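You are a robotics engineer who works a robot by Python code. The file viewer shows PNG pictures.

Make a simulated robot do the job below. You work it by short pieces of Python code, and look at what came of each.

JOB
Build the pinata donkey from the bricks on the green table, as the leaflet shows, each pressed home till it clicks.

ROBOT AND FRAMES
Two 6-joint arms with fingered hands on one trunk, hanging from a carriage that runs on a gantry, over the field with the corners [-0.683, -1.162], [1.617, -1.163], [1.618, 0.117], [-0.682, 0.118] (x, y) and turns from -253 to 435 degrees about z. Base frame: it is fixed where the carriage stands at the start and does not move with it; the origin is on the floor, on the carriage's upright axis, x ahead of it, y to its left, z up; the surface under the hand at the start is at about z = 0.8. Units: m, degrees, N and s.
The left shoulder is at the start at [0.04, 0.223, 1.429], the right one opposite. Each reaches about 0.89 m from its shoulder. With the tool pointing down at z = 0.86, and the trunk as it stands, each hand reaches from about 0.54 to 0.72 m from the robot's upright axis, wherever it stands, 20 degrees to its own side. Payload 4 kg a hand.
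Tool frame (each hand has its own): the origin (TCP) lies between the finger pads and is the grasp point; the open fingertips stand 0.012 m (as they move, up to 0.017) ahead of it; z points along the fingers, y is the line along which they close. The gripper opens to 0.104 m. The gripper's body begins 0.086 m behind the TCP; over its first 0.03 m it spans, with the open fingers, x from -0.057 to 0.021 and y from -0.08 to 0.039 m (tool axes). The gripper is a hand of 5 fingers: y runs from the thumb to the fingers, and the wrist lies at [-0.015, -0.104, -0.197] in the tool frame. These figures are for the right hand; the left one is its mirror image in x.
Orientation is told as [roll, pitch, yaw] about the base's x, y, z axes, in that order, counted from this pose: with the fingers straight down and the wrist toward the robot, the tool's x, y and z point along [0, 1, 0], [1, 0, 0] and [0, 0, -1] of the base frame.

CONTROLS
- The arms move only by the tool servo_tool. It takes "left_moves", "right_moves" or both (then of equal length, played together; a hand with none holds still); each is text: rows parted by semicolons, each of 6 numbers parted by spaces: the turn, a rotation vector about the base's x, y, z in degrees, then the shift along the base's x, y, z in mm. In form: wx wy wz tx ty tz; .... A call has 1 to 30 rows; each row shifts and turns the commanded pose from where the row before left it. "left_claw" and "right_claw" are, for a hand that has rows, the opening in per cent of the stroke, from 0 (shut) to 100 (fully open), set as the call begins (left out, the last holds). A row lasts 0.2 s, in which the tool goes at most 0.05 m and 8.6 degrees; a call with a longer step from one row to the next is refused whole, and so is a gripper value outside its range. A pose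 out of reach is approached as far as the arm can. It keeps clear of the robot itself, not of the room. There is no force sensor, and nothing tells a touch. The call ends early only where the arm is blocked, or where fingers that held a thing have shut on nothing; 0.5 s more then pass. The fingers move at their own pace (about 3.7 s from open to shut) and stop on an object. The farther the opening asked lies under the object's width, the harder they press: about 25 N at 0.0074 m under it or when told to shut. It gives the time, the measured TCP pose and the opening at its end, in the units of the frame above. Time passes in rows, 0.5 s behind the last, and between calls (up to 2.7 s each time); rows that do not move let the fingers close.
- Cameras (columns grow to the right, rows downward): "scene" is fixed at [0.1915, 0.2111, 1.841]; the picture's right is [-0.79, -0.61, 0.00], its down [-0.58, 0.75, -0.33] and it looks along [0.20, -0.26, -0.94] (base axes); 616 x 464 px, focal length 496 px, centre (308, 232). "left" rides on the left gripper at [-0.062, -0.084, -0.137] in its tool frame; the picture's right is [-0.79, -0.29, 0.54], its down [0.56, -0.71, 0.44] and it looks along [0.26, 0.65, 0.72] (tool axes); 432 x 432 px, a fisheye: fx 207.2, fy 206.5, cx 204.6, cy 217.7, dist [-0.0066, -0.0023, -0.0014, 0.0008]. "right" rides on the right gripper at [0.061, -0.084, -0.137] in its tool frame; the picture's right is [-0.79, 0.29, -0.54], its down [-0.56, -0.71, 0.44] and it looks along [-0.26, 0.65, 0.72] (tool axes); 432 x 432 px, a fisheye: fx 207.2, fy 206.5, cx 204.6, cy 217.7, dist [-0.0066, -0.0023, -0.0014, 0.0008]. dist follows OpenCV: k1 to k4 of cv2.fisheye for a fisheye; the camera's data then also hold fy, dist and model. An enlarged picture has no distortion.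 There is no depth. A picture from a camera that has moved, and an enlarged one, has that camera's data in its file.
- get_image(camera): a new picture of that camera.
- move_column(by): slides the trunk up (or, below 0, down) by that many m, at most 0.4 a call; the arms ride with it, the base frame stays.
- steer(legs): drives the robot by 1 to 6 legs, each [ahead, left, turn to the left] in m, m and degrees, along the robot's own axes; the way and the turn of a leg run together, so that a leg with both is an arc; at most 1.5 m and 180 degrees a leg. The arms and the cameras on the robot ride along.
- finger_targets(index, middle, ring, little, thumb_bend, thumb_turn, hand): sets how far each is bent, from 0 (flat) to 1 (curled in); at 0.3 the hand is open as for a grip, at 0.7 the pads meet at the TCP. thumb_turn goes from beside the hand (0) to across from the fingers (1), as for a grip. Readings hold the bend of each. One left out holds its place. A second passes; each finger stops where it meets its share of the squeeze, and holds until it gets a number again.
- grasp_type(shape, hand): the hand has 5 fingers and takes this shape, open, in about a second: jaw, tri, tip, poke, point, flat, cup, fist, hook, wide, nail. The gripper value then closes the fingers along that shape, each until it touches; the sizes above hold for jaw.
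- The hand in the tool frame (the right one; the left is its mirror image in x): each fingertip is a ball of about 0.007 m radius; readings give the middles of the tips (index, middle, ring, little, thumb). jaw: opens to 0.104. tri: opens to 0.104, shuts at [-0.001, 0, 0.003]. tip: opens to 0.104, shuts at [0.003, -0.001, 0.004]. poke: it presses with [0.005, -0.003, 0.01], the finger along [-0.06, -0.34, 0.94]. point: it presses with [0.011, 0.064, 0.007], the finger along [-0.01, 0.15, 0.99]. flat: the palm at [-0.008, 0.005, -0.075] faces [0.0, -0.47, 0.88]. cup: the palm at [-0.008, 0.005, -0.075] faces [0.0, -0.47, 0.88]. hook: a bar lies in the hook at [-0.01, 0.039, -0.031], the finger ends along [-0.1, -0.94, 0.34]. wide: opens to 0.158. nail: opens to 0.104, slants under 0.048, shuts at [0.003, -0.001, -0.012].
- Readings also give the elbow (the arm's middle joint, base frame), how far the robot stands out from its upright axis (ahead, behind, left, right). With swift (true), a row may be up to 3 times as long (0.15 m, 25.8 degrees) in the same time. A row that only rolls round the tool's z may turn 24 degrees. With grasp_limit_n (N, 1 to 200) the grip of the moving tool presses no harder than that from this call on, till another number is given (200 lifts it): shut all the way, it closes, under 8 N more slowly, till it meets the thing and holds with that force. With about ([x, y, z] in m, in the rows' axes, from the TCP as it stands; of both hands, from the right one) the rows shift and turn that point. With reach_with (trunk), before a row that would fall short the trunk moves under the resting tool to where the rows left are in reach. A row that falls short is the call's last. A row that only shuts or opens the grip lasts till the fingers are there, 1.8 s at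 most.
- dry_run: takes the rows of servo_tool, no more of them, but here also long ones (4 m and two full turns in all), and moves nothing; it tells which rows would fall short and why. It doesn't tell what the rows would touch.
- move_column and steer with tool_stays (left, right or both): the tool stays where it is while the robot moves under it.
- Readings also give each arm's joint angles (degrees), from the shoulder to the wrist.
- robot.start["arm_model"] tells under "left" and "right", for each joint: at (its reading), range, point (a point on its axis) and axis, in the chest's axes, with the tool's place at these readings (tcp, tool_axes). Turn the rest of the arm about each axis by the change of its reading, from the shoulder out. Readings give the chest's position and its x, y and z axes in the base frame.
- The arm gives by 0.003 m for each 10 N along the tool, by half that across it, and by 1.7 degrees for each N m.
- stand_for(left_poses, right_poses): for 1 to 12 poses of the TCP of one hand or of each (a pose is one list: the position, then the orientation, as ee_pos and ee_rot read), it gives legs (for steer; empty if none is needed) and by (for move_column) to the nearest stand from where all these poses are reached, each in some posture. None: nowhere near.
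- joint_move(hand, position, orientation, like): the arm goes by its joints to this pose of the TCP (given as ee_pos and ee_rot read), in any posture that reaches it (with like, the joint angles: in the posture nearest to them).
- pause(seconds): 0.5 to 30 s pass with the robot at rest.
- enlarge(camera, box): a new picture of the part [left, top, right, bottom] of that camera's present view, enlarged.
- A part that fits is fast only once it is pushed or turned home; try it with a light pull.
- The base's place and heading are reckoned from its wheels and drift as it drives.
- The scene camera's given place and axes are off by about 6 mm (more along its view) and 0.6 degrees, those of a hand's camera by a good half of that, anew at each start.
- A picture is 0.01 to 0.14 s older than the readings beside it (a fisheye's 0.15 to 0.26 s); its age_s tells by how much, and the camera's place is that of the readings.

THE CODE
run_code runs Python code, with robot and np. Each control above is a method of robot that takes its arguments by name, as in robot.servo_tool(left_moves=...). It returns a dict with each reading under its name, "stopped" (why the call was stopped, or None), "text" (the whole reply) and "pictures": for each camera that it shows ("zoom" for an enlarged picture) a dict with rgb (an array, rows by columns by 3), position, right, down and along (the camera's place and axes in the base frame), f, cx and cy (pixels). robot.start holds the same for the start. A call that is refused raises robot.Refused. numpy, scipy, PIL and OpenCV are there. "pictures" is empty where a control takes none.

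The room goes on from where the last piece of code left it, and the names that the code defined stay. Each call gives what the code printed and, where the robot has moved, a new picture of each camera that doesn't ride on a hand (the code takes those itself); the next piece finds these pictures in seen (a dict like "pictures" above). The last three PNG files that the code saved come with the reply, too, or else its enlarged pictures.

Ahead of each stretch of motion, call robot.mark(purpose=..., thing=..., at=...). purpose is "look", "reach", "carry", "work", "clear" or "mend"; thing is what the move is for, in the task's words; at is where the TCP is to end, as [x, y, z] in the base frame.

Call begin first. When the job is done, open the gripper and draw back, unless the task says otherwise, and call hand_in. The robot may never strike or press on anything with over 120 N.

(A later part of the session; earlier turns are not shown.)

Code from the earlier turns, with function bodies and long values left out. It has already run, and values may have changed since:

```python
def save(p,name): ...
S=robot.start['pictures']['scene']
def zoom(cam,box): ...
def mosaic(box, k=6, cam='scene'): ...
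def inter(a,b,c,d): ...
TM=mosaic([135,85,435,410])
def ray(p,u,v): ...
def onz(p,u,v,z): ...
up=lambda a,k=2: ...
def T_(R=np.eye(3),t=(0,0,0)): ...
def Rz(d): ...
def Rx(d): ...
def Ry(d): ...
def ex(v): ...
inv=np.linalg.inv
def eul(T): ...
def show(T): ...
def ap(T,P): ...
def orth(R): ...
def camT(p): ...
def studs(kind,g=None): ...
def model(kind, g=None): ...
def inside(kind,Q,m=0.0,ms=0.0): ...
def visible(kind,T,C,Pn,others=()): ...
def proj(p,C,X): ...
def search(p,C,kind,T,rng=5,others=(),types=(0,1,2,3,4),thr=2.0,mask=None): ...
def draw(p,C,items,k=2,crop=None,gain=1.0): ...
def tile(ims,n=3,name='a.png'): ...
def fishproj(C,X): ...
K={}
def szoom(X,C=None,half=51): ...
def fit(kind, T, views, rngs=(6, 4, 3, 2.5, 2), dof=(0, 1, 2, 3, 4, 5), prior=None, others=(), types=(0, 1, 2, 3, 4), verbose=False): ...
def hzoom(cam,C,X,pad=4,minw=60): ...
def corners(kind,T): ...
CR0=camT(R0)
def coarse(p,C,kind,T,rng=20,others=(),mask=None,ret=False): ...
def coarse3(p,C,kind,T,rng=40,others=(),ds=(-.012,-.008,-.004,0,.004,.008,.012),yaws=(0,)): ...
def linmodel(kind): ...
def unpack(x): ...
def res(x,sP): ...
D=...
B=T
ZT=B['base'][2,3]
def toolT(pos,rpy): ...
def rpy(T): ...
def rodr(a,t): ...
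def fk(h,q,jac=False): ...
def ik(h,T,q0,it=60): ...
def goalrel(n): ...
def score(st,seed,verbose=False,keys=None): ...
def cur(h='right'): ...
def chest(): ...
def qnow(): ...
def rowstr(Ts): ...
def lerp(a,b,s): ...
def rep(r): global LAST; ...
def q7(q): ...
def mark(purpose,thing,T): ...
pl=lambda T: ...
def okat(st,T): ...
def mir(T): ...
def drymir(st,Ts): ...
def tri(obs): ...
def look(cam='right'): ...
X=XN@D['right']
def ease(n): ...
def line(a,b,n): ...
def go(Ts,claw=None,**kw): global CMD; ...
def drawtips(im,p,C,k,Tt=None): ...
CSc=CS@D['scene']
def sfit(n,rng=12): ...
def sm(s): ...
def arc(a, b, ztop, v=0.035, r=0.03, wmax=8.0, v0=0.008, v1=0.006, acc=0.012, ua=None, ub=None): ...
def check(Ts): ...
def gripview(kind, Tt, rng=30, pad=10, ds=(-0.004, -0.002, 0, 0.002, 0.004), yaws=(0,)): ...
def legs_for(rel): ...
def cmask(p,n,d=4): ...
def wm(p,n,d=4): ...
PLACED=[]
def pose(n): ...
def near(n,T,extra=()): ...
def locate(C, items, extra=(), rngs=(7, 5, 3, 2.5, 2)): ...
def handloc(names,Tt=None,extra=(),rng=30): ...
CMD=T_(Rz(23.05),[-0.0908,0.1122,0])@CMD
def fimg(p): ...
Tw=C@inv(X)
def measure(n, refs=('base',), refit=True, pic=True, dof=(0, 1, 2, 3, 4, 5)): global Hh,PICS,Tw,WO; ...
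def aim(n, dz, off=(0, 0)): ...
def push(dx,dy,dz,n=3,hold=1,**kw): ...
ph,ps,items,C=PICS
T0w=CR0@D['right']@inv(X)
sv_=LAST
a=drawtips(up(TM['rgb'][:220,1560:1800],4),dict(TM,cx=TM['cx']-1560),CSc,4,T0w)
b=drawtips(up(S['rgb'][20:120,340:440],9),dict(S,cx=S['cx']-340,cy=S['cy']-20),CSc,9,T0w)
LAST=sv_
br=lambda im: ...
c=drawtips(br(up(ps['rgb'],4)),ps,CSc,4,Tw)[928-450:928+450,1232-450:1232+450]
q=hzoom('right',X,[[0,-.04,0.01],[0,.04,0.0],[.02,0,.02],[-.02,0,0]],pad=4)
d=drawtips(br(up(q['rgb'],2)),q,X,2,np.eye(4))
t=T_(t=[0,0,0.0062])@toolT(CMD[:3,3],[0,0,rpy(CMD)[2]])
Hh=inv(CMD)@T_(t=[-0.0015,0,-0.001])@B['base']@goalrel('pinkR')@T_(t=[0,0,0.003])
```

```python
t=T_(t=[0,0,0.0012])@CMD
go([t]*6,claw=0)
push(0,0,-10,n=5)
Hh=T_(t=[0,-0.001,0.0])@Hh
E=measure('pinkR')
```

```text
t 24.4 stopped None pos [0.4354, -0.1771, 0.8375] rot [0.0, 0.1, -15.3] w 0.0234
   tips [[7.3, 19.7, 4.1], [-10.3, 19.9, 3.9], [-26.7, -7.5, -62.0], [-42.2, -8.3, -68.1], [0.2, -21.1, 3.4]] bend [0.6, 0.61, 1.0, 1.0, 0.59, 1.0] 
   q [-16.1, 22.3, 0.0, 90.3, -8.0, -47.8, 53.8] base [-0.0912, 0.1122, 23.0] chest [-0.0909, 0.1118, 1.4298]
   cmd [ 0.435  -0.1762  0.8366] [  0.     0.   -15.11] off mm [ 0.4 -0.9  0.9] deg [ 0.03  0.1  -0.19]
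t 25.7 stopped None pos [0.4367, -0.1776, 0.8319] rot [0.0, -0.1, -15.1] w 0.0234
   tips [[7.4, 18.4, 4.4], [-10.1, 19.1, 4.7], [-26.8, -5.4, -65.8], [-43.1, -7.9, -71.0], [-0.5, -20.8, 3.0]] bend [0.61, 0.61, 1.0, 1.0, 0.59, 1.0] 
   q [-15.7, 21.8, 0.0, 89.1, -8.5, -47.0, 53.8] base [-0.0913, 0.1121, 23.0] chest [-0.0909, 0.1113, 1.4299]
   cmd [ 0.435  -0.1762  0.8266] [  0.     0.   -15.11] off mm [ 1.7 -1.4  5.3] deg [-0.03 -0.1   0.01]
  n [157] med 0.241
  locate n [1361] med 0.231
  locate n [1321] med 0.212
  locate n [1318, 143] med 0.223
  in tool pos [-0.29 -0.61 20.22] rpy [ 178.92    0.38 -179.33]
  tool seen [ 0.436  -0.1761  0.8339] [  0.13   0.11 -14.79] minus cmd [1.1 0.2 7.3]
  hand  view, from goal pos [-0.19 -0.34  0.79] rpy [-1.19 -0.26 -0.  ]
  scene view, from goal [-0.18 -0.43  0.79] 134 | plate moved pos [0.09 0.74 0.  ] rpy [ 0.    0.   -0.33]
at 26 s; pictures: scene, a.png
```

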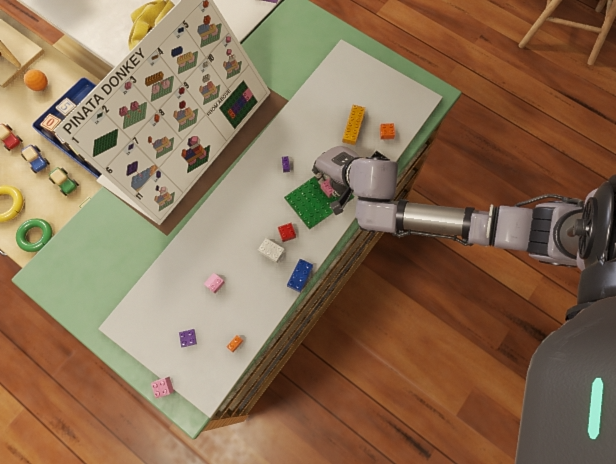

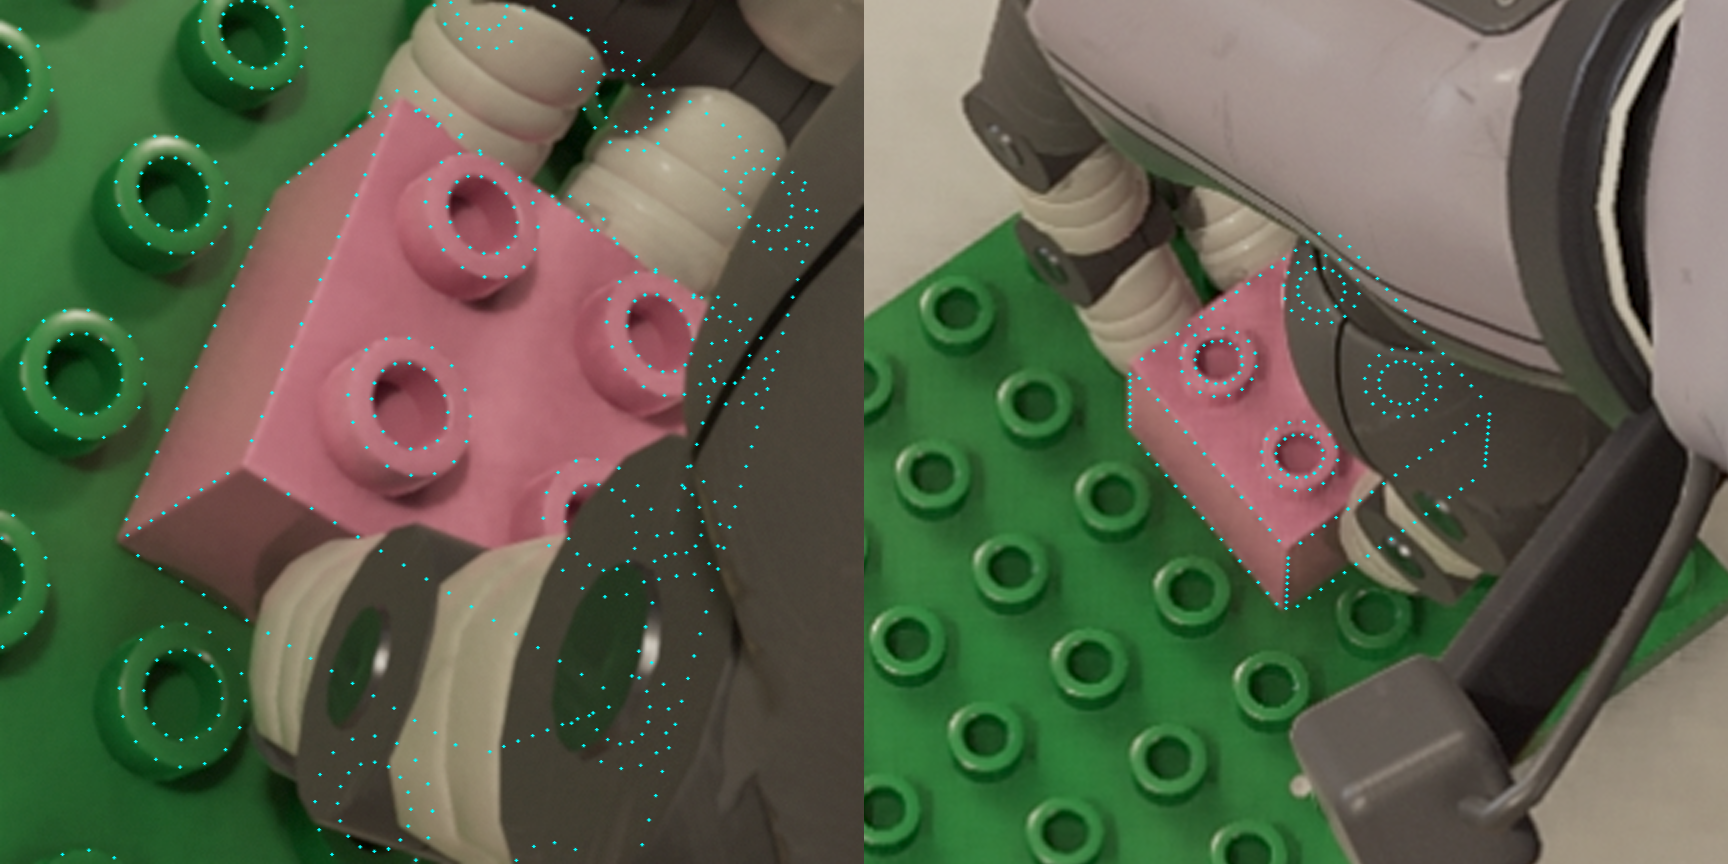

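```python
def seat(n):
    ph,ps,items,C=PICS;Gl=B['base']@goalrel(n);z=max(0,(inv(Gl)@Tw@Hh)[2,3]-0.0005);T0=Gl@T_(t=[0,0,z])
    a,_=fit(K[n],T0,[(wm(ph,n),C)],dof=(5,),rngs=(8,5,3,2));b,_=fit(K[n],a,[(wm(ph,n),C)],dof=(0,1,5),rngs=(4,3,2))
    print('  seat: gap %.2f mm | with tilt'%((inv(Gl)@a)[2,3]*1000),show(inv(Gl)@b));return (inv(Gl)@a)[2,3]
seat('pinkR')
push(0,0,-4,n=2)
E=measure('pinkR');seat('pinkR')
```

```text
seat: gap 0.59 mm | with tilt pos [ 0.16 -0.3   0.52] rpy [-1.5  -0.8   0.01]
t 26.4 stopped None pos [0.4373, -0.1777, 0.8329] rot [0.0, -0.2, -15.1] w 0.024
   tips [[7.0, 18.3, 3.0], [-9.8, 18.5, 2.5], [-26.8, -5.4, -65.8], [-43.1, -7.9, -71.0], [-0.9, -21.9, 2.9]] bend [0.63, 0.63, 1.0, 1.0, 0.58, 1.0] 
   q [-15.6, 21.8, 0.0, 88.8, -8.6, -46.6, 53.8] base [-0.0913, 0.1122, 23.0] chest [-0.0907, 0.1113, 1.43]
   cmd [ 0.435  -0.1762  0.8226] [  0.     0.   -15.11] off mm [ 2.3 -1.5 10.3] deg [-0.05 -0.19  0.01]
  n [156] med 0.238
  locate n [1359] med 0.247
  locate n [1315] med 0.218
  locate n [1313, 149] med 0.218
  in tool pos [-0.5  -1.26 19.92] rpy [ 179.67    0.29 -179.42]
  tool seen [ 0.4369 -0.1762  0.833 ] [  0.14  -0.08 -14.77] minus cmd [ 1.9  0.  10.4]
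  hand  view, from goal pos [-0.09 -0.1   0.17] rpy [-0.25 -0.16  0.1 ]
  scene view, from goal [-0.07 -0.06  0.17] 133 | plate moved pos [0.07 0.79 0.  ] rpy [ 0.    0.   -0.31]
  seat: gap 0.02 mm | with tilt pos [ 0.08 -0.07  0.05] rpy [-0.35 -0.42  0.  ]
at 26 s; pictures: scene, a.png
```

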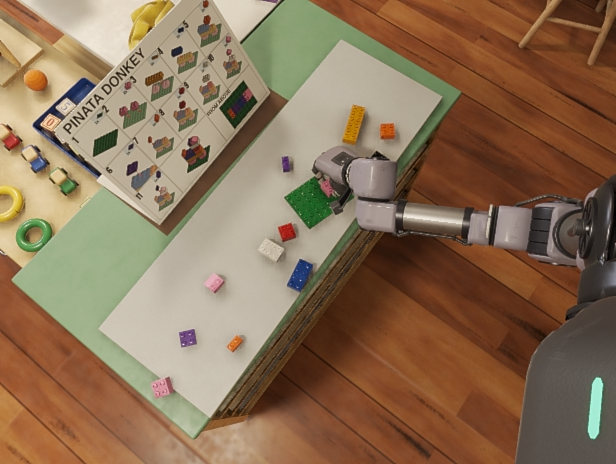

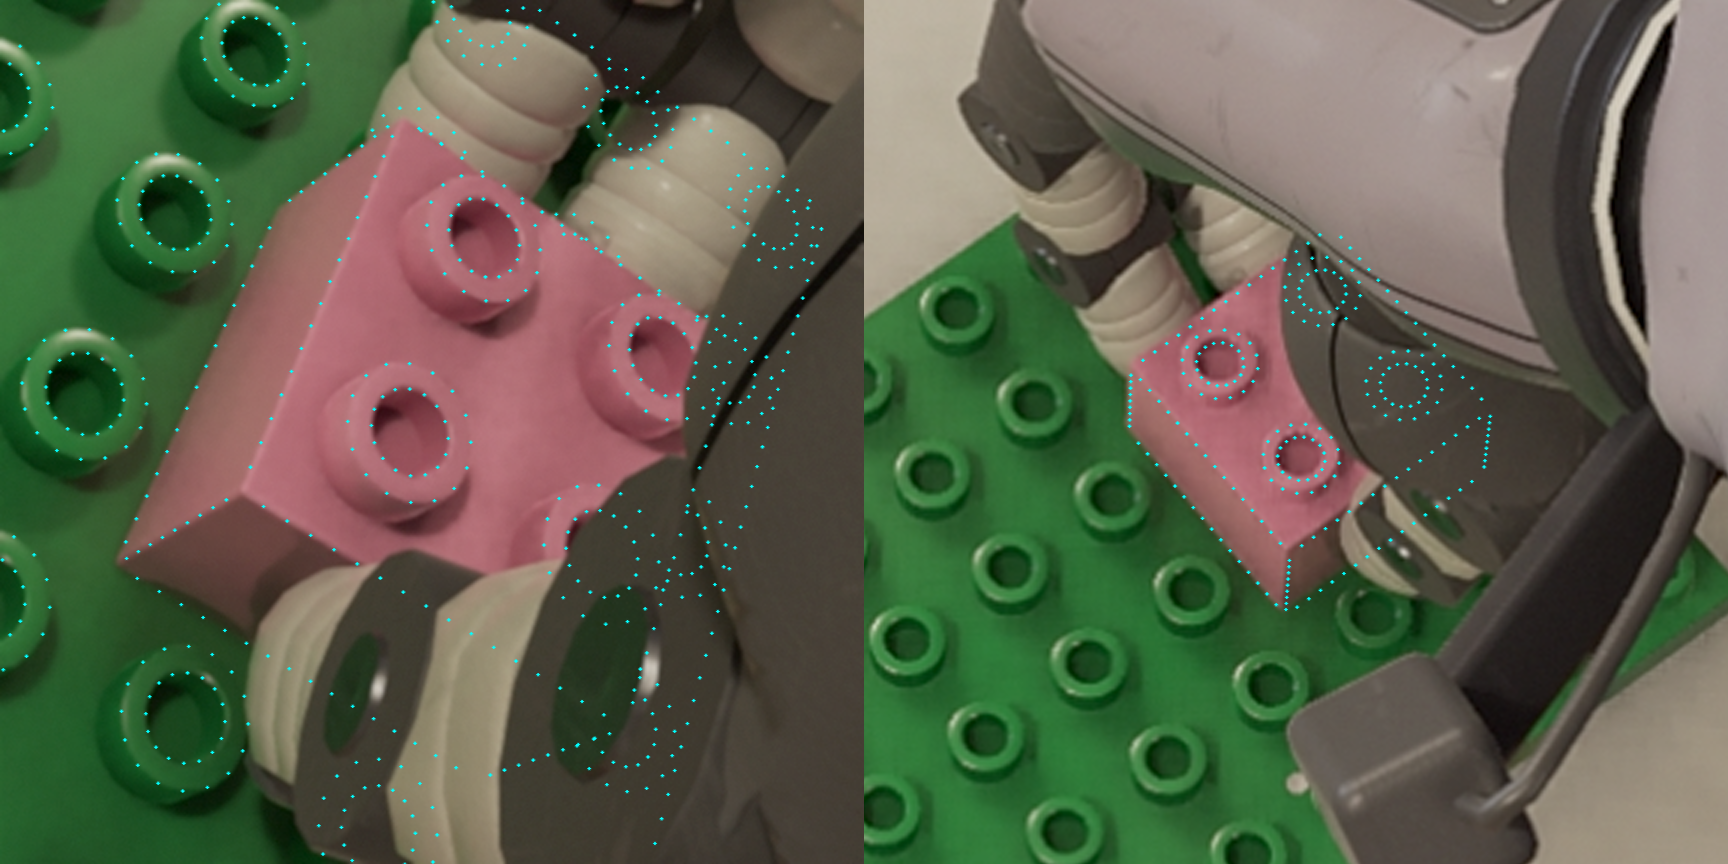

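```python
push(0,0.5,13,n=3,hold=2)
E=measure('pinkR',pic=False);seat('pinkR')
C,_=handloc(['red','ear']);print('tool by the loose bricks',(C@inv(X))[:3,3],'| by the plate',Tw[:3,3])
tile([up(PICS[2][0][1]['rgb'],1.5)])
```

```text
t 27.5 stopped None pos [0.4355, -0.1765, 0.8359] rot [0.0, 0.1, -15.2] w 0.0232
   tips [[7.0, 19.2, 2.8], [-9.9, 18.2, 3.5], [-26.8, -5.4, -65.8], [-43.1, -7.9, -71.0], [-0.9, -21.9, 2.9]] bend [0.62, 0.62, 1.0, 1.0, 0.58, 1.0] 
   q [-15.9, 22.1, 0.0, 89.8, -8.1, -47.6, 53.8] base [-0.0912, 0.1122, 23.0] chest [-0.0908, 0.1118, 1.4297]
   cmd [ 0.4355 -0.1764  0.8356] [  0.     0.   -15.11] off mm [ 0.  -0.1  0.3] deg [ 0.03  0.1  -0.09]
  n [158] med 0.202
  locate n [1356] med 0.241
  locate n [1279] med 0.205
  locate n [1281, 143] med 0.213
  in tool pos [-0.52 -1.04 20.72] rpy [ 179.33    1.11 -179.46]
  tool seen [ 0.4363 -0.1762  0.8342] [  0.97  -0.29 -14.86] minus cmd [ 0.8  0.1 -1.4]
  hand  view, from goal pos [-0.16 -0.35  0.51] rpy [-0.39 -0.14  0.05]
  scene view, from goal [-0.1  -0.02  0.51] 125 | plate moved pos [-0.33  0.38  0.  ] rpy [ 0.    0.   -0.17]
  seat: gap 0.11 mm | with tilt pos [ 0.06 -0.05  0.13] rpy [-0.24 -0.3   0.  ]
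  locate n [227] med 0.211
  locate n [220, 77] med 0.301
tool by the loose bricks [ 0.4364 -0.1755  0.8355] | by the plate [ 0.4363 -0.1762  0.8342]
at 28 s; pictures: scene, a.png
```

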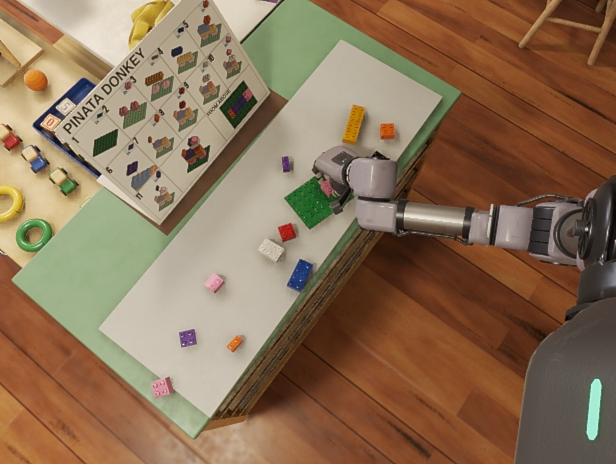

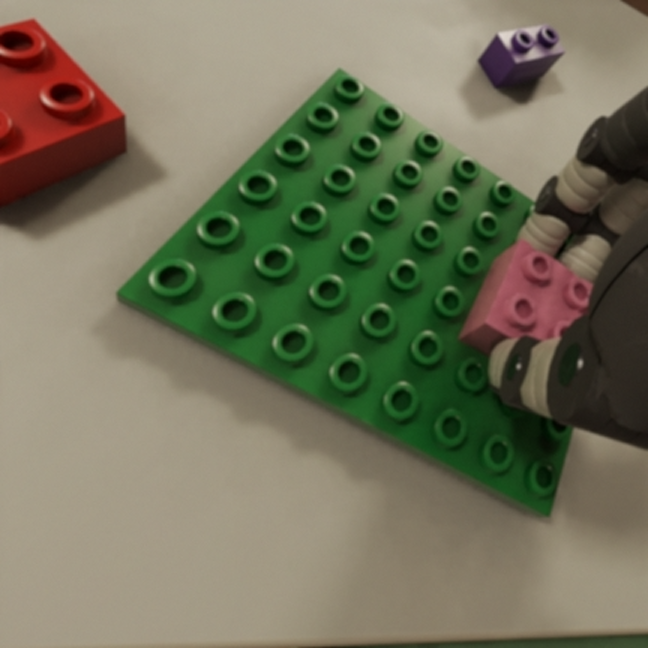

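```python
lib9=r'''
def basepose(): b=LAST['robot x, y, heading'];return T_(Rz(b[2]),[b[0],b[1],0])
def turnT(d): b=basepose();return b@T_(Rz(d))@inv(b)
def turn(d):
    global CMD
    b0=basepose();rep(robot.steer(legs=[[0,0,float(d)]]));CMD=basepose()@inv(b0)@CMD
    print('   cmd',CMD[:3,3],rpy(CMD),'off',np.round((cur()-CMD)[:3,3]*1000,1))
def replate():
    q=szoom(B['base'][:3,3],CSc);w=wm(q,'base',2);o=near('base',B['base'])
    T=coarse(w,CSc,'base',B['base'],14,o);d=T[:3,3]-CSc[:3,3];T[:3,3]+=d*(ZT-T[2,3])/d[2]
    T,_=fit('base',T,[(w,CSc)],dof=(2,3,4),rngs=(6,4,3,2,2),others=o,verbose=True);print('plate moved',show(inv(B['base'])@T),'now',show(T));B['base']=T;return q
def graspT(Tb,yaw,h=0.0215,x=-0.0005,y=-0.0003): return Tb@toolT([0,0,h],[0,0,yaw])@T_(t=[-x,-y,0])
def seebrick(n,rng=40,flat=True):
    # the loose brick in the frame of the commands, from the hand camera
    C=CMD@X;p=hzoom('right',C,corners(K[n],B[n]),pad=9,minw=40);q=wm(p,n)
    T,ob=fit(K[n],coarse3(q,C,K[n],B[n],rng,ds=(-.004,0,.004)),[(q,C)],rngs=(8,6,4,3,2,2),verbose=True)
    print(n,'seen',show(T),'| expected',show(B[n]));return T,draw(p,C,[(K[n],T)],gain=1.3)
'''
exec(lib9)
PLACED.append('pinkR')
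Gp=graspT(B['pinkL'],180);Hov=Gp@T_(t=[0,0,-0.06]);Pre=inv(turnT(23))@Hov;print(Pre[:3,3],rpy(Pre))
dn=T_(t=[0,0,-0.002])@CMD
Ts=[dn]*4+arc(dn,Pre,Pre[2,3],v=0.045,v1=0.02)
if check(Ts):
    mark('clear','pink 2x2 brick (front leg)',dn)
    go([dn]*3,claw=44)
    mark('reach','pink 2x2 brick (hind leg)',Gp)
    go(Ts[4:])
    turn(23)
    q=replate()
    Tb,im=seebrick('pinkL')
    tile([draw(q,CSc,[(K[m],pose(m)) for m in PLACED],k=1.8),im],2)
```

```text
[0.5132 0.16   0.8823] [-11.303   14.9167  30.656 ]
15 rows: every row is in reach | sv min 0.080 j2 min -12 err 0.0000
t 28.6 stopped None pos [0.436, -0.1767, 0.8334] rot [-0.1, 0.1, -15.2] w 0.0396
   tips [[8.4, 27.0, 4.2], [-9.3, 26.6, 3.9], [-25.7, -7.0, -62.0], [-41.9, -9.1, -68.6], [-1.3, -30.0, 3.4]] bend [0.55, 0.55, 1.0, 1.0, 0.57, 1.0] 
   q [-15.8, 22.0, 0.0, 89.5, -8.2, -47.3, 53.7] base [-0.0912, 0.1122, 23.0] chest [-0.0908, 0.1118, 1.4298]
   cmd [ 0.4355 -0.1764  0.8336] [  0.     0.   -15.11] off mm [ 0.5 -0.3 -0.2] deg [-0.07  0.12 -0.09]
t 31.4 stopped None pos [0.5128, 0.1582, 0.8828] rot [-11.6, 15.4, 30.7] w 0.0459
   tips [[7.8, 30.2, 4.0], [-10.2, 30.0, 3.7], [-26.2, -7.7, -55.3], [-41.7, -9.3, -61.9], [-1.2, -30.7, 3.1]] bend [0.52, 0.52, 0.95, 0.96, 0.52, 1.0] 
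   q [25.2, -12.1, 0.0, 60.6, -20.4, -64.2, -4.4] base [-0.0912, 0.1122, 23.0] chest [-0.0908, 0.1117, 1.4298]
   cmd [0.5132 0.16   0.8823] [-11.3   14.92  30.66] off mm [-0.4 -1.8  0.5] deg [-0.49  0.27  0.12]
t 33.1 stopped None pos [0.447, 0.3903, 0.8831] rot [-11.4, 15.1, 53.7] w 0.0459
   tips [[7.8, 30.2, 4.0], [-10.2, 30.0, 3.7], [-26.2, -7.7, -55.3], [-41.7, -9.3, -61.9], [-1.2, -30.7, 3.1]] bend [0.52, 0.52, 0.95, 0.96, 0.52, 1.0] 
   q [25.1, -12.1, 0.0, 60.8, -20.3, -64.2, -4.4] base [-0.0899, 0.1117, 46.1] chest [-0.0907, 0.1117, 1.4298]
   cmd [0.4473 0.3928 0.8823] [-11.303   14.9167  53.756 ] off [-0.3 -2.5  0.8]
  n [1668] med 0.16
plate moved pos [-0.5  -0.14  0.  ] rpy [ 0.    0.   -0.36] now pos [ 444.17 -145.05  806.42] rpy [   0.      0.   -105.82]
  n [214] med 0.262
pinkL seen pos [445.64 365.83 804.26] rpy [  10.79  -14.35 -126.19] | expected pos [447.38 365.86 805.2 ] rpy [  11.3   -14.92 -126.34]
at 33 s; pictures: scene
```

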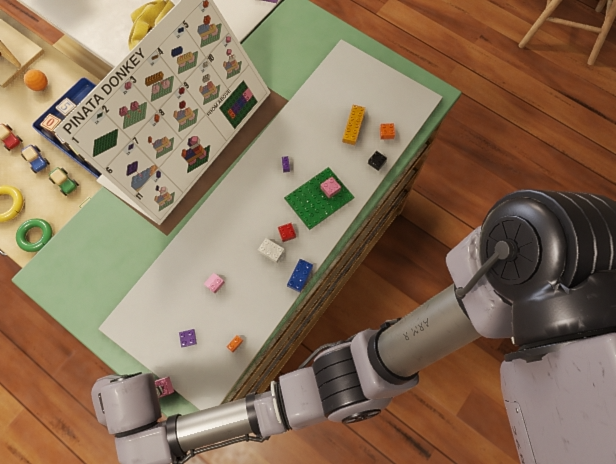

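```python
Gp=graspT(Tb,180)
go(line(CMD,Gp,6)+[Gp])
Hh,p,im=gripview('b22',inv(CMD)@Tb);tile([up(look()['rgb']),im],2)
```

```text
t 34.7 stopped None pos [0.4448, 0.3724, 0.8255] rot [-11.1, 14.7, 53.8] w 0.0459
   tips [[7.8, 30.2, 4.0], [-10.2, 30.0, 3.7], [-26.2, -7.7, -55.3], [-41.7, -9.3, -61.9], [-1.2, -30.7, 3.1]] bend [0.52, 0.52, 0.95, 0.96, 0.52, 1.0] 
   q [23.6, -9.8, 0.0, 52.4, -19.4, -53.8, -2.0] base [-0.09, 0.1117, 46.1] chest [-0.0908, 0.1118, 1.4298]
   cmd [0.4452 0.3729 0.8246] [-10.79  14.35  53.81] off mm [-0.4 -0.5  0.9] deg [-0.45 -0.04  0.06]
  n [200] med 0.299
in tool: pos [ 0.6   0.29 21.14] axis tilt [ 0.02 -0.07] yaw 0.06
at 35 s; pictures: scene, a.png
```

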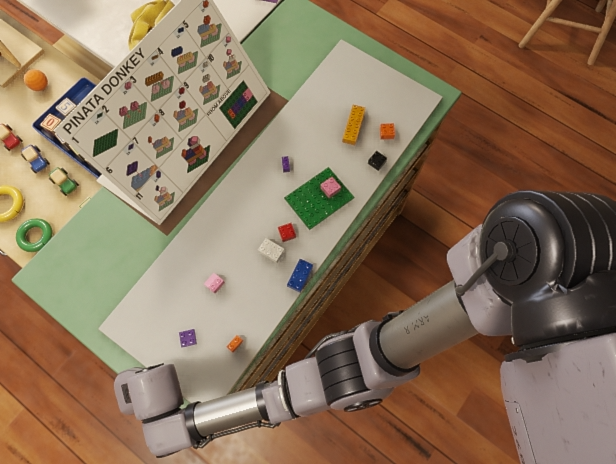

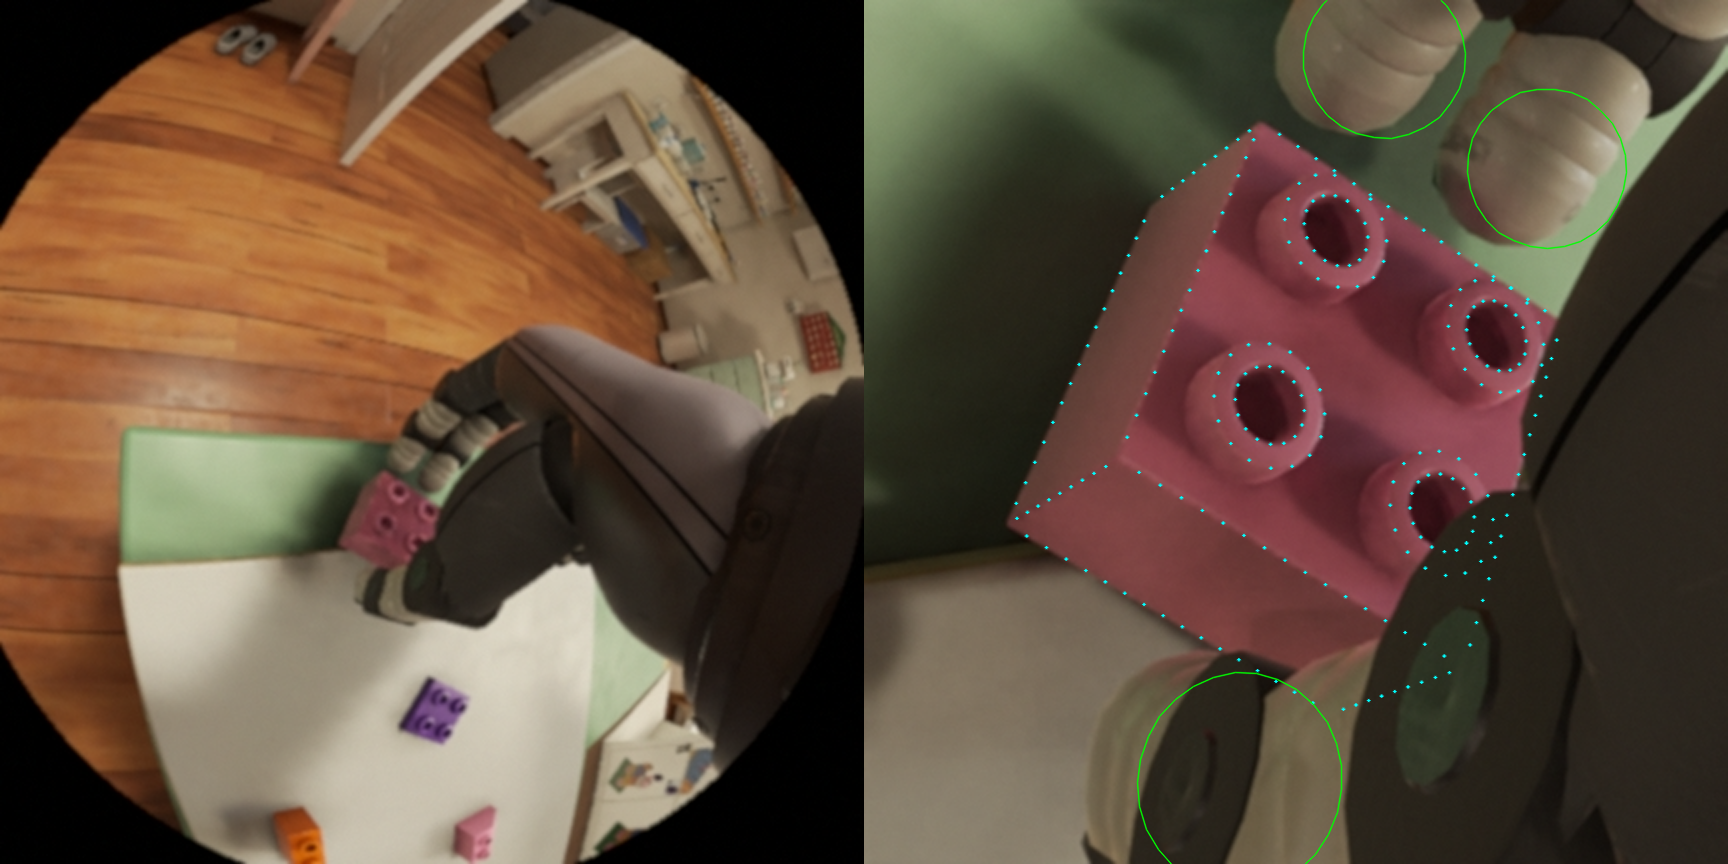

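```python
go([CMD],claw=0)
H0=Hh.copy();Hh,p,im=gripview('b22',Hh,yaws=(-4,-2,0,2,4))
def canon(H,sym):
    # the one of the brick's like poses whose x axis is nearest the tool's -x
    return min([H@T_(Rz(a)) for a in range(0,360,sym)],key=lambda T:T[0,0])
ok=np.linalg.norm(Hh[:3,3]-H0[:3,3])<0.004 and LAST['right_gripper_width']>0.015
Hh=canon(Hh,90)
if ok:
    Tgt=B['base']@goalrel('pinkL')@inv(Hh);Hov=T_(t=[0,0,0.045])@Tgt;Pre=inv(turnT(-24))@Hov;print(Pre[:3,3],rpy(Pre))
    Ts=arc(CMD,Pre,Pre[2,3],v=0.045,v1=0.02)
    if check(Ts):
        mark('carry','pink 2x2 brick (hind leg)',Tgt)
        go(Ts);turn(-24)
        E=measure('pinkL')
else: tile([up(look()['rgb']),im],2)
```

```text
t 36.4 stopped None pos [0.4448, 0.3724, 0.8257] rot [-11.1, 14.7, 53.8] w 0.0229
   tips [[6.6, 19.9, 3.8], [-9.6, 18.8, 3.9], [-25.5, -7.6, -59.4], [-42.2, -9.1, -65.6], [0.2, -20.8, 3.2]] bend [0.6, 0.61, 0.98, 0.99, 0.59, 1.0] 
   q [23.6, -9.8, 0.0, 52.4, -19.4, -53.9, -2.0] base [-0.09, 0.1117, 46.1] chest [-0.0909, 0.1118, 1.4298]
   cmd [0.4452 0.3729 0.8246] [-10.79  14.35  53.81] off mm [-0.4 -0.5  1.1] deg [-0.45 -0.04  0.06]
  n [177] med 0.313
in tool: pos [ 1.03  0.01 21.03] axis tilt [-0.64  0.93] yaw -1.27
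[0.4977 0.1253 0.879 ] [-0.6432 -0.9256  9.458 ]
10 rows: every row is in reach | sv min 0.082 j2 min -10 err 0.0000
t 38.9 stopped None pos [0.4961, 0.1241, 0.8777] rot [-0.6, -0.7, 9.6] w 0.0224
   tips [[6.9, 19.0, 3.8], [-9.6, 18.8, 3.9], [-26.9, -5.4, -66.2], [-43.3, -7.4, -71.1], [0.2, -20.8, 3.2]] bend [0.61, 0.61, 1.0, 1.0, 0.59, 1.0] 
   q [-9.9, 14.0, 0.0, 96.5, -13.1, -58.4, 46.6] base [-0.09, 0.1117, 46.1] chest [-0.0909, 0.1119, 1.4298]
   cmd [0.4977 0.1253 0.879 ] [-0.64 -0.93  9.46] off mm [-1.6 -1.2 -1.3] deg [0.01 0.23 0.14]
t 40.6 stopped None pos [0.4503, -0.115, 0.8781] rot [-0.7, -0.6, -14.3] w 0.0225
   tips [[6.9, 19.0, 3.8], [-9.6, 18.8, 3.9], [-26.9, -5.4, -66.2], [-43.3, -7.4, -71.1], [0.2, -20.8, 3.2]] bend [0.61, 0.61, 1.0, 1.0, 0.59, 1.0] 
   q [-9.9, 13.9, 0.0, 96.4, -13.2, -58.4, 46.5] base [-0.0886, 0.112, 22.2] chest [-0.0909, 0.1119, 1.4298]
   cmd [ 0.4542 -0.1137  0.879 ] [ -0.6432  -0.9256 -14.442 ] off [-3.9 -1.3 -0.9]
  n [172] med 0.263
  locate n [1057] med 0.189
  locate n [1014] med 0.169
  locate n [1033, 218] med 0.179
  in tool pos [ 1.12 -0.25 21.14] rpy [ 179.44    0.44 -177.9 ]
  tool seen [ 0.4517 -0.115   0.8791] [ -0.59  -0.72 -14.46] minus cmd [-2.5 -1.4  0.1]
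  hand  view, from goal pos [ 0.18 -0.95 45.01] rpy [ 0.18 -1.01 -0.75]
  scene view, from goal [-1.27 -1.33 45.01] 129 | plate moved pos [ 0.04 -0.09  0.  ] rpy [ 0.    0.   -0.03]
at 41 s; pictures: scene, a.png
```

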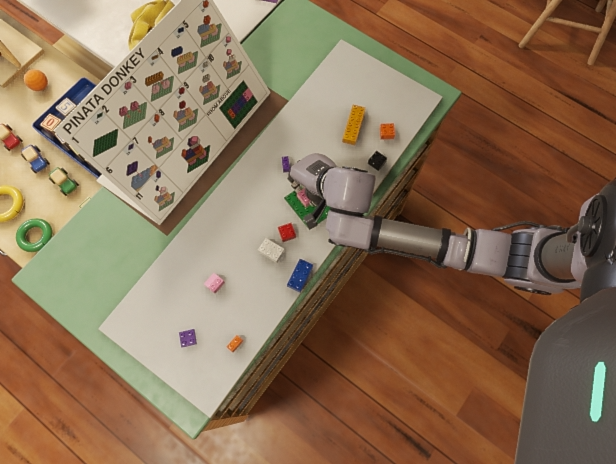

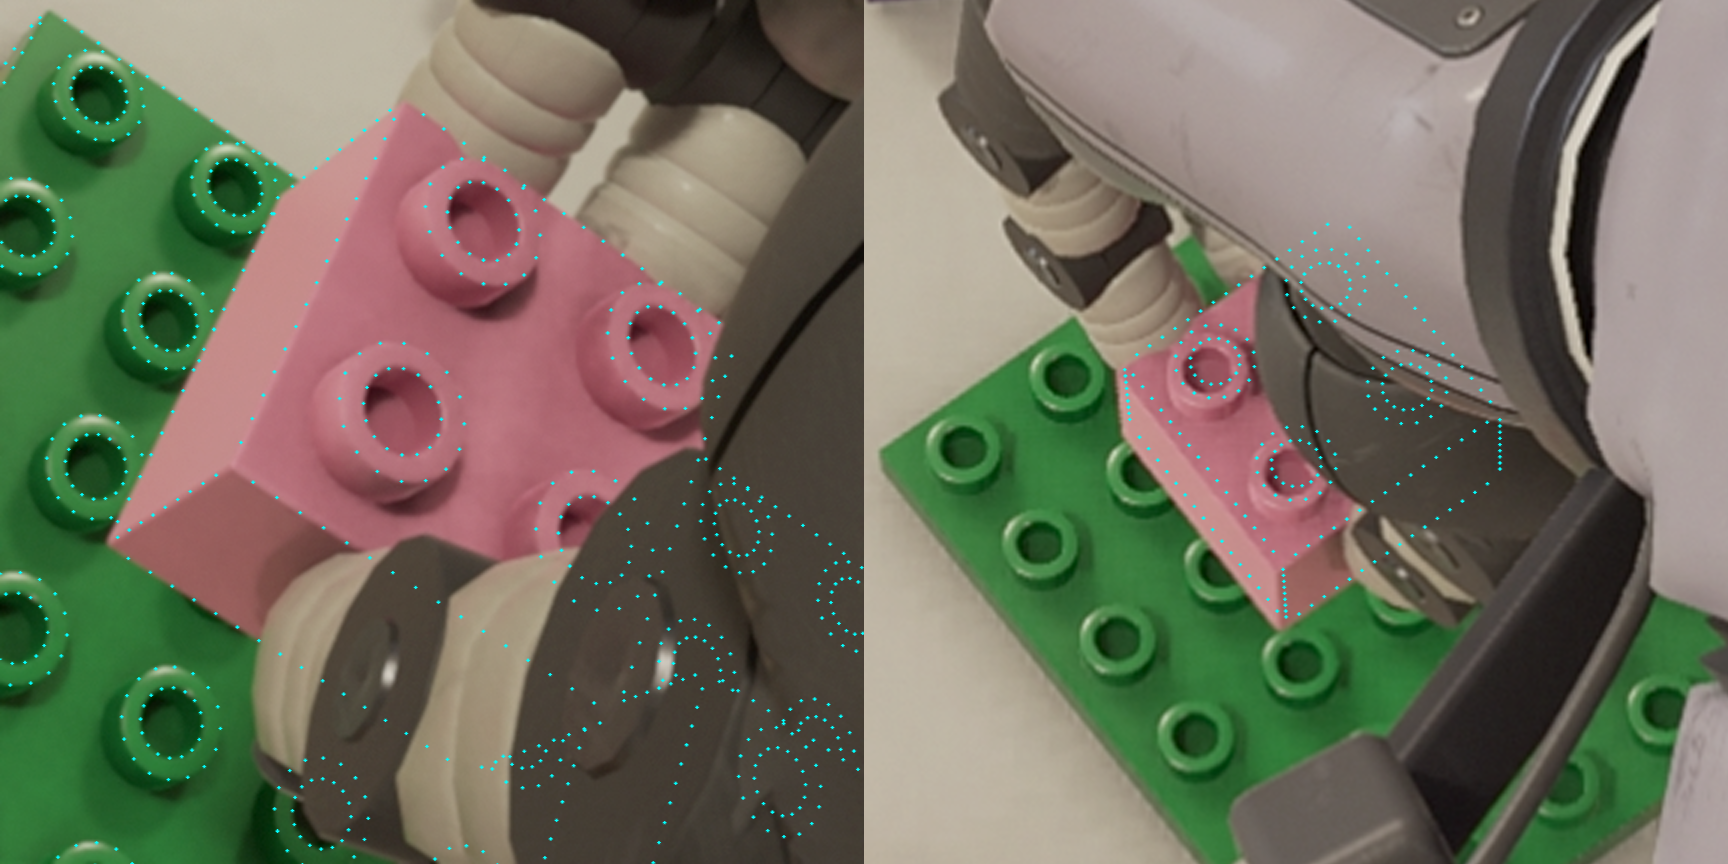

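```python
def basepose(): b=LAST['robot x, y, heading'];c=LAST['chest position'];return T_(Rz(b[2]),[c[0],c[1],0])
CMD=T_(t=[-0.0026,0,0])@CMD
a=aim('pinkL',0.009,off=(0.0008,0.0002));go(line(CMD,a,4)+[a,a])
E=measure('pinkL',pic=False)
```

```text
t 42.0 stopped None pos [0.4525, -0.1145, 0.8432] rot [0.4, -0.8, -13.9] w 0.0225
   tips [[6.9, 19.0, 3.8], [-9.6, 18.8, 3.9], [-26.9, -5.4, -66.2], [-43.3, -7.4, -71.1], [0.2, -20.8, 3.2]] bend [0.61, 0.61, 1.0, 1.0, 0.59, 1.0] 
   q [-9.1, 13.1, 0.0, 88.8, -14.1, -50.8, 47.9] base [-0.0885, 0.112, 22.1] chest [-0.0908, 0.1118, 1.4298]
   cmd [ 0.4526 -0.115   0.8429] [  0.37  -0.79 -13.71] off mm [-0.1  0.5  0.3] deg [ 0.03 -0.02 -0.19]
  n [178] med 0.24
  locate n [893] med 0.207
  locate n [831] med 0.17
  locate n [830, 146] med 0.186
  in tool pos [ 1.14 -0.3  21.06] rpy [ 179.46    0.53 -177.83]
  tool seen [ 0.4532 -0.1153  0.8428] [  0.28  -0.77 -13.92] minus cmd [ 0.6 -0.2 -0.1]
  hand  view, from goal pos [-0.36  0.49  8.83] rpy [ 0.22 -0.22 -0.27]
  scene view, from goal [-0.67  0.5   8.83] 134 | plate moved pos [ 0.06 -0.1   0.  ] rpy [ 0.    0.   -0.06]
at 42 s; pictures: scene, 273_zoom.png, 274_zoom.png, 275_zoom.png
```

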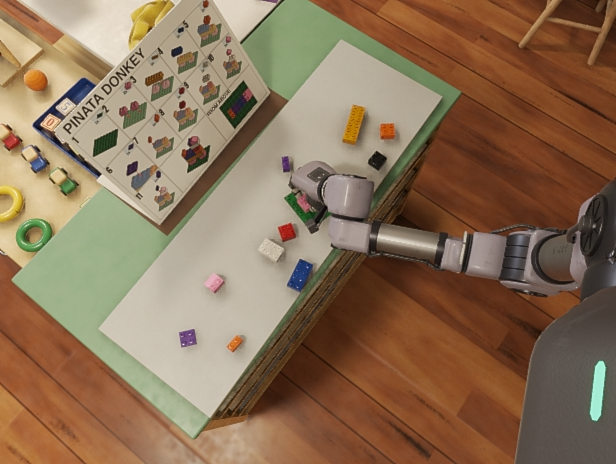

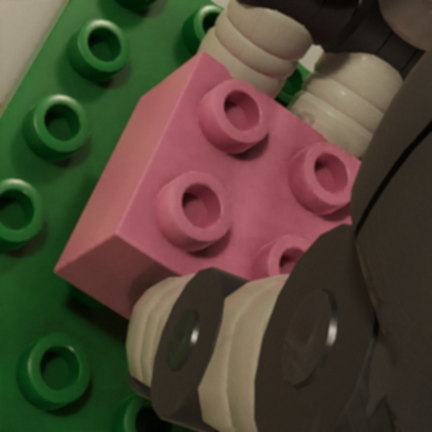

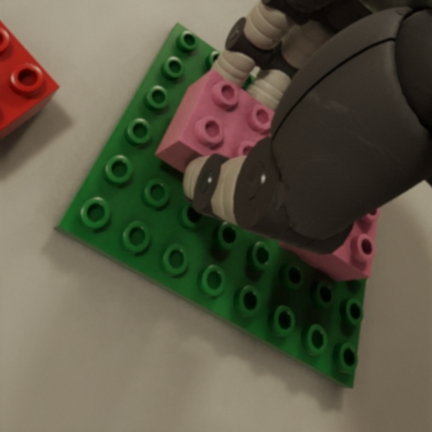

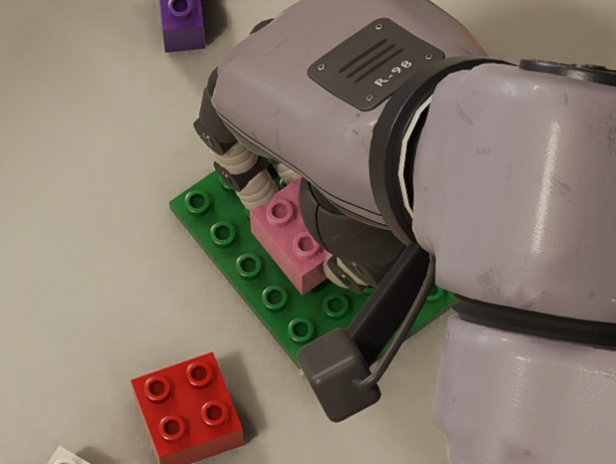

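```python
def seton(n,thing,off=(0,0),dz=0.0005):
    a=[aim(n,z,off) for z in (0.0065,0.005,0.003,dz)]
    mark('work',thing,aim(n,0,off));go(a)
def engaged(E): return abs(E[0,3])<0.0007 and abs(E[1,3])<0.0008 and E[2,3]<0.0041 and abs(eul(E)).max()<2.5
seton('pinkL','pink 2x2 brick (hind leg)',off=(0.0002,0.0001))
E=measure('pinkL')
if engaged(E):
    push(0,0,-13,n=5);E=measure('pinkL');seat('pinkL')
```

```text
t 43.0 stopped None pos [0.4514, -0.1175, 0.8367] rot [0.7, -0.4, -13.3] w 0.0228
   tips [[7.7, 19.1, 3.5], [-9.5, 18.1, 3.5], [-26.9, -5.4, -66.2], [-43.3, -7.4, -71.1], [0.2, -22.3, 3.5]] bend [0.61, 0.62, 1.0, 1.0, 0.59, 1.0] 
   q [-9.1, 13.3, 0.0, 87.7, -13.2, -49.6, 47.5] base [-0.0886, 0.112, 22.1] chest [-0.0909, 0.1117, 1.4299]
   cmd [ 0.4521 -0.1156  0.8346] [  0.6   -0.57 -13.44] off mm [-0.7 -1.9  2.1] deg [0.14 0.15 0.14]
  n [179] med 0.265
  locate n [870] med 0.211
  locate n [815] med 0.18
  locate n [812, 144] med 0.19
  in tool pos [ 1.16 -0.31 21.05] rpy [ 179.49    0.58 -177.72]
  tool seen [ 0.4527 -0.1157  0.8377] [  0.68  -0.32 -13.5 ] minus cmd [ 0.6 -0.1  3.1]
  hand  view, from goal pos [ 0.02 -0.02  3.71] rpy [-0.22  0.11  0.04]
  scene view, from goal [-0.18 -0.25  3.71] 136 | plate moved pos [ 0.45 -0.25  0.  ] rpy [0.   0.   0.04]
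t 44.4 stopped None pos [0.4538, -0.1169, 0.8313] rot [0.7, -0.5, -13.4] w 0.0243
   tips [[6.9, 17.2, 3.2], [-10.5, 16.2, 2.9], [-26.9, -5.4, -66.2], [-43.3, -7.4, -71.1], [0.1, -23.8, 2.6]] bend [0.64, 0.64, 1.0, 1.0, 0.57, 1.0] 
   q [-8.6, 13.1, 0.0, 86.1, -13.7, -48.3, 47.8] base [-0.0886, 0.112, 22.1] chest [-0.0906, 0.1114, 1.4299]
   cmd [ 0.4521 -0.1156  0.8216] [  0.6   -0.57 -13.44] off mm [ 1.7 -1.3  9.7] deg [0.12 0.05 0.04]
  n [158] med 0.265
  locate n [836] med 0.218
  locate n [774] med 0.172
  locate n [773, 141] med 0.185
  in tool pos [ 0.66 -2.48 18.62] rpy [ 179.32    0.98 -177.66]
  tool seen [ 0.4549 -0.1157  0.8315] [  0.67  -0.62 -13.45] minus cmd [ 2.8 -0.1  9.9]
  hand  view, from goal pos [ 0.03  0.04 -0.05] rpy [-0.09 -0.28  0.03]
  scene view, from goal [ 0.04  0.03 -0.05] 132 | plate moved pos [ 0.4  -0.15  0.  ] rpy [0.   0.   0.02]
  seat: gap -0.03 mm | with tilt pos [ 0.08 -0.05 -0.02] rpy [-0.25 -0.43  0.  ]
at 44 s; pictures: scene, a.png
```

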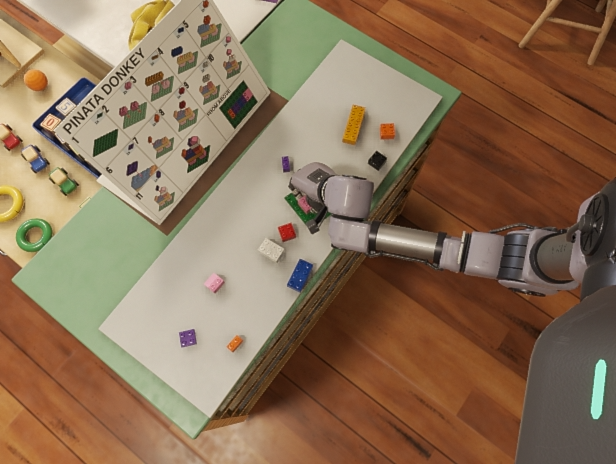

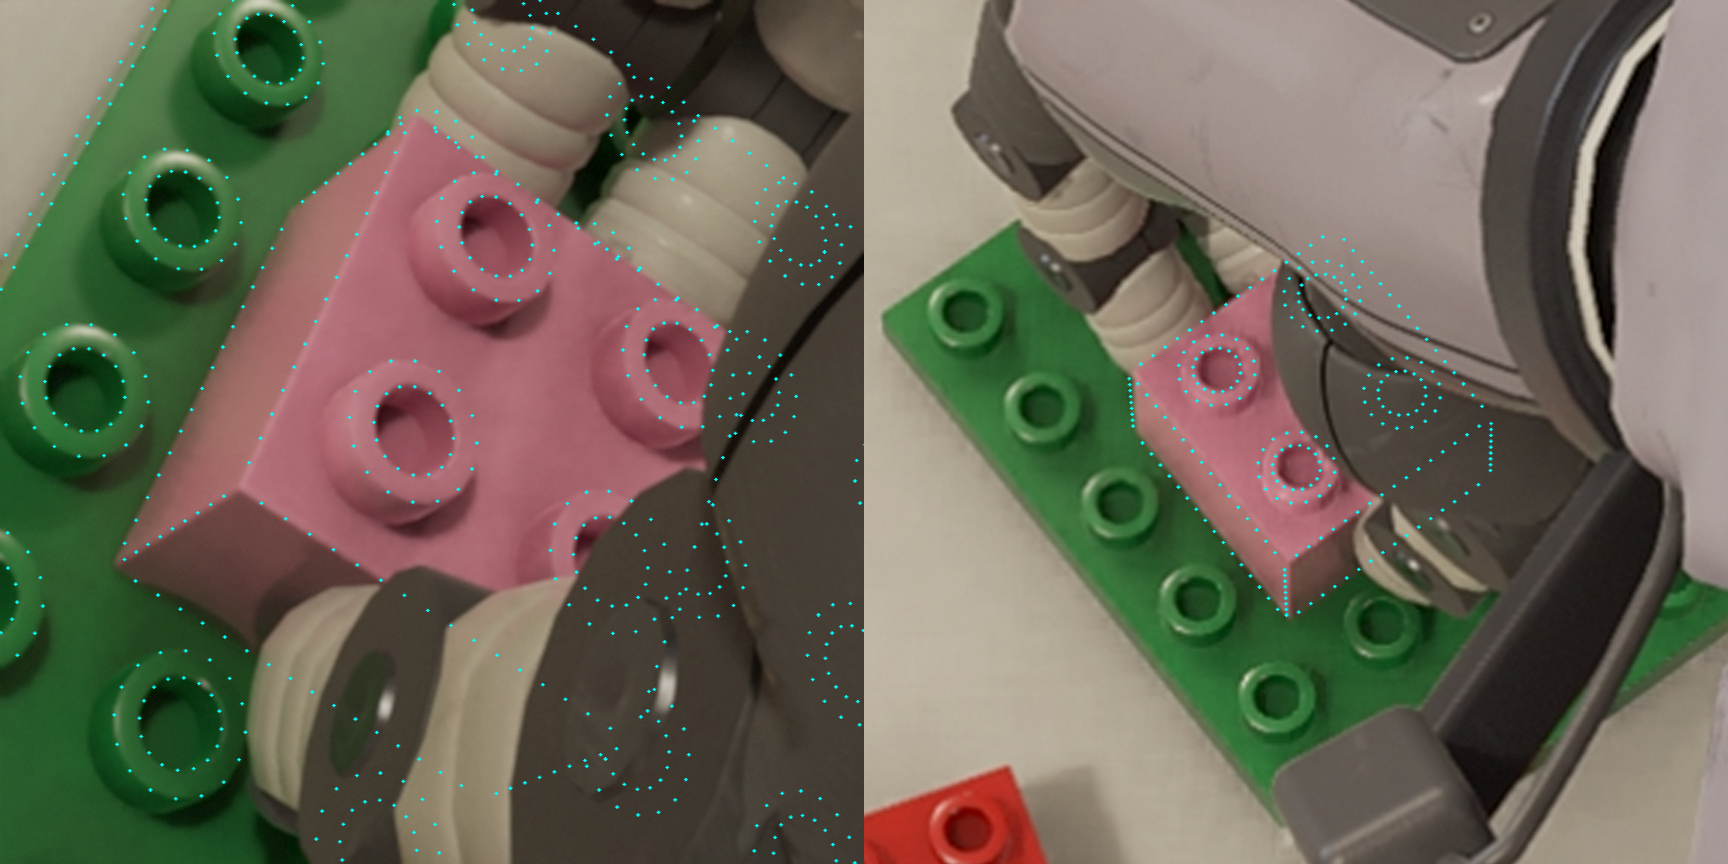

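```python
def pullcheck(n,refs=('base',),extra=2.5):
    d=(Tw-CMD)[2,3]*1000;T0=Tw.copy()
    push(0,0.3,d+extra,n=3,hold=1)
    E=measure(n,refs,pic=False);g=seat(n);print('   plate lifted by about %.1f mm'%((CMD-Tw)[2,3]*1000));return g
g=pullcheck('pinkL')
PLACED.append('pinkL')
Gp=graspT(B['yellow'],90,h=0.0195,x=0.0);Hov=Gp@T_(t=[0,0,-0.035])
dn=T_(t=[0,0,-0.002])@CMD
Ts=arc(dn,Hov,0.885,v=0.04,v1=0.01,r=0.025)
check(Ts+[Gp])
q=qnow()
for T_i in Ts+[Gp]:
    q=ik('right',inv(chest())@T_i,q)[0];print(T_i[:3,3],np.round(q))
tile([up(PICS[0]['rgb'],1)])
```

```text
t 45.4 stopped None pos [0.4517, -0.1159, 0.8323] rot [0.6, -0.4, -13.4] w 0.0234
   tips [[7.3, 18.1, 3.4], [-9.2, 16.7, 2.9], [-26.9, -5.4, -66.2], [-43.3, -7.4, -71.1], [-1.3, -22.6, 2.9]] bend [0.63, 0.63, 1.0, 1.0, 0.57, 1.0] 
   q [-8.9, 13.2, 0.0, 87.0, -13.4, -49.1, 47.6] base [-0.0885, 0.112, 22.1] chest [-0.0909, 0.1118, 1.4296]
   cmd [ 0.4524 -0.1156  0.834 ] [  0.6   -0.57 -13.44] off mm [-0.7 -0.3 -1.7] deg [0.04 0.17 0.04]
  n [161] med 0.247
  locate n [847] med 0.207
  locate n [780] med 0.175
  locate n [778, 134] med 0.192
  in tool pos [ 0.78 -2.1  19.74] rpy [ 179.32    0.95 -178.16]
  tool seen [ 0.4544 -0.1156  0.8329] [  0.62  -0.48 -13.88] minus cmd [ 2.   0.  -1.1]
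  hand  view, from goal pos [-0.01 -0.16  0.26] rpy [-0.23 -0.31  0.1 ]
  scene view, from goal [ 1.22 -1.61  0.26] 131 | plate moved pos [-0.38  0.6   0.  ] rpy [0.   0.   1.22]
  seat: gap 0.07 mm | with tilt pos [ 0.07 -0.03  0.1 ] rpy [-0.17 -0.34  0.  ]
   plate lifted by about 1.1 mm
11 rows: every row is in reach | sv min 0.038 j2 min 14 err 0.0000
[ 0.4524 -0.1156  0.846 ] [ -9.  14.  90. -13. -51.  47.]
[ 0.4528 -0.1178  0.8714] [-10.  15.  95. -10. -55.  45.]
[ 0.4579 -0.1492  0.885 ] [-13.  23.  98.  -2. -54.  43.]
[ 0.4642 -0.1881  0.885 ] [-16.  31.  96.   8. -48.  39.]
[ 0.4706 -0.2269  0.885 ] [-18.  39.  93.  20. -40.  31.]
[ 0.4769 -0.2654  0.885 ] [-19.  46.  89.  35. -34.  18.]
[ 0.4823 -0.2988  0.885 ] [-19.  51.  84.  51. -30.   3.]
[ 0.4867 -0.3253  0.8839] [-17.  54.  79.  65. -30. -12.]
[ 0.4893 -0.3416  0.8741] [-14.  53.  73.  74. -31. -24.]
[ 0.4894 -0.3422  0.8609] [-11.  51.  70.  75. -32. -29.]
[ 0.4894 -0.3422  0.8259] [ -4.  47.  59.  78. -33. -40.]
at 45 s; pictures: scene, a.png
```

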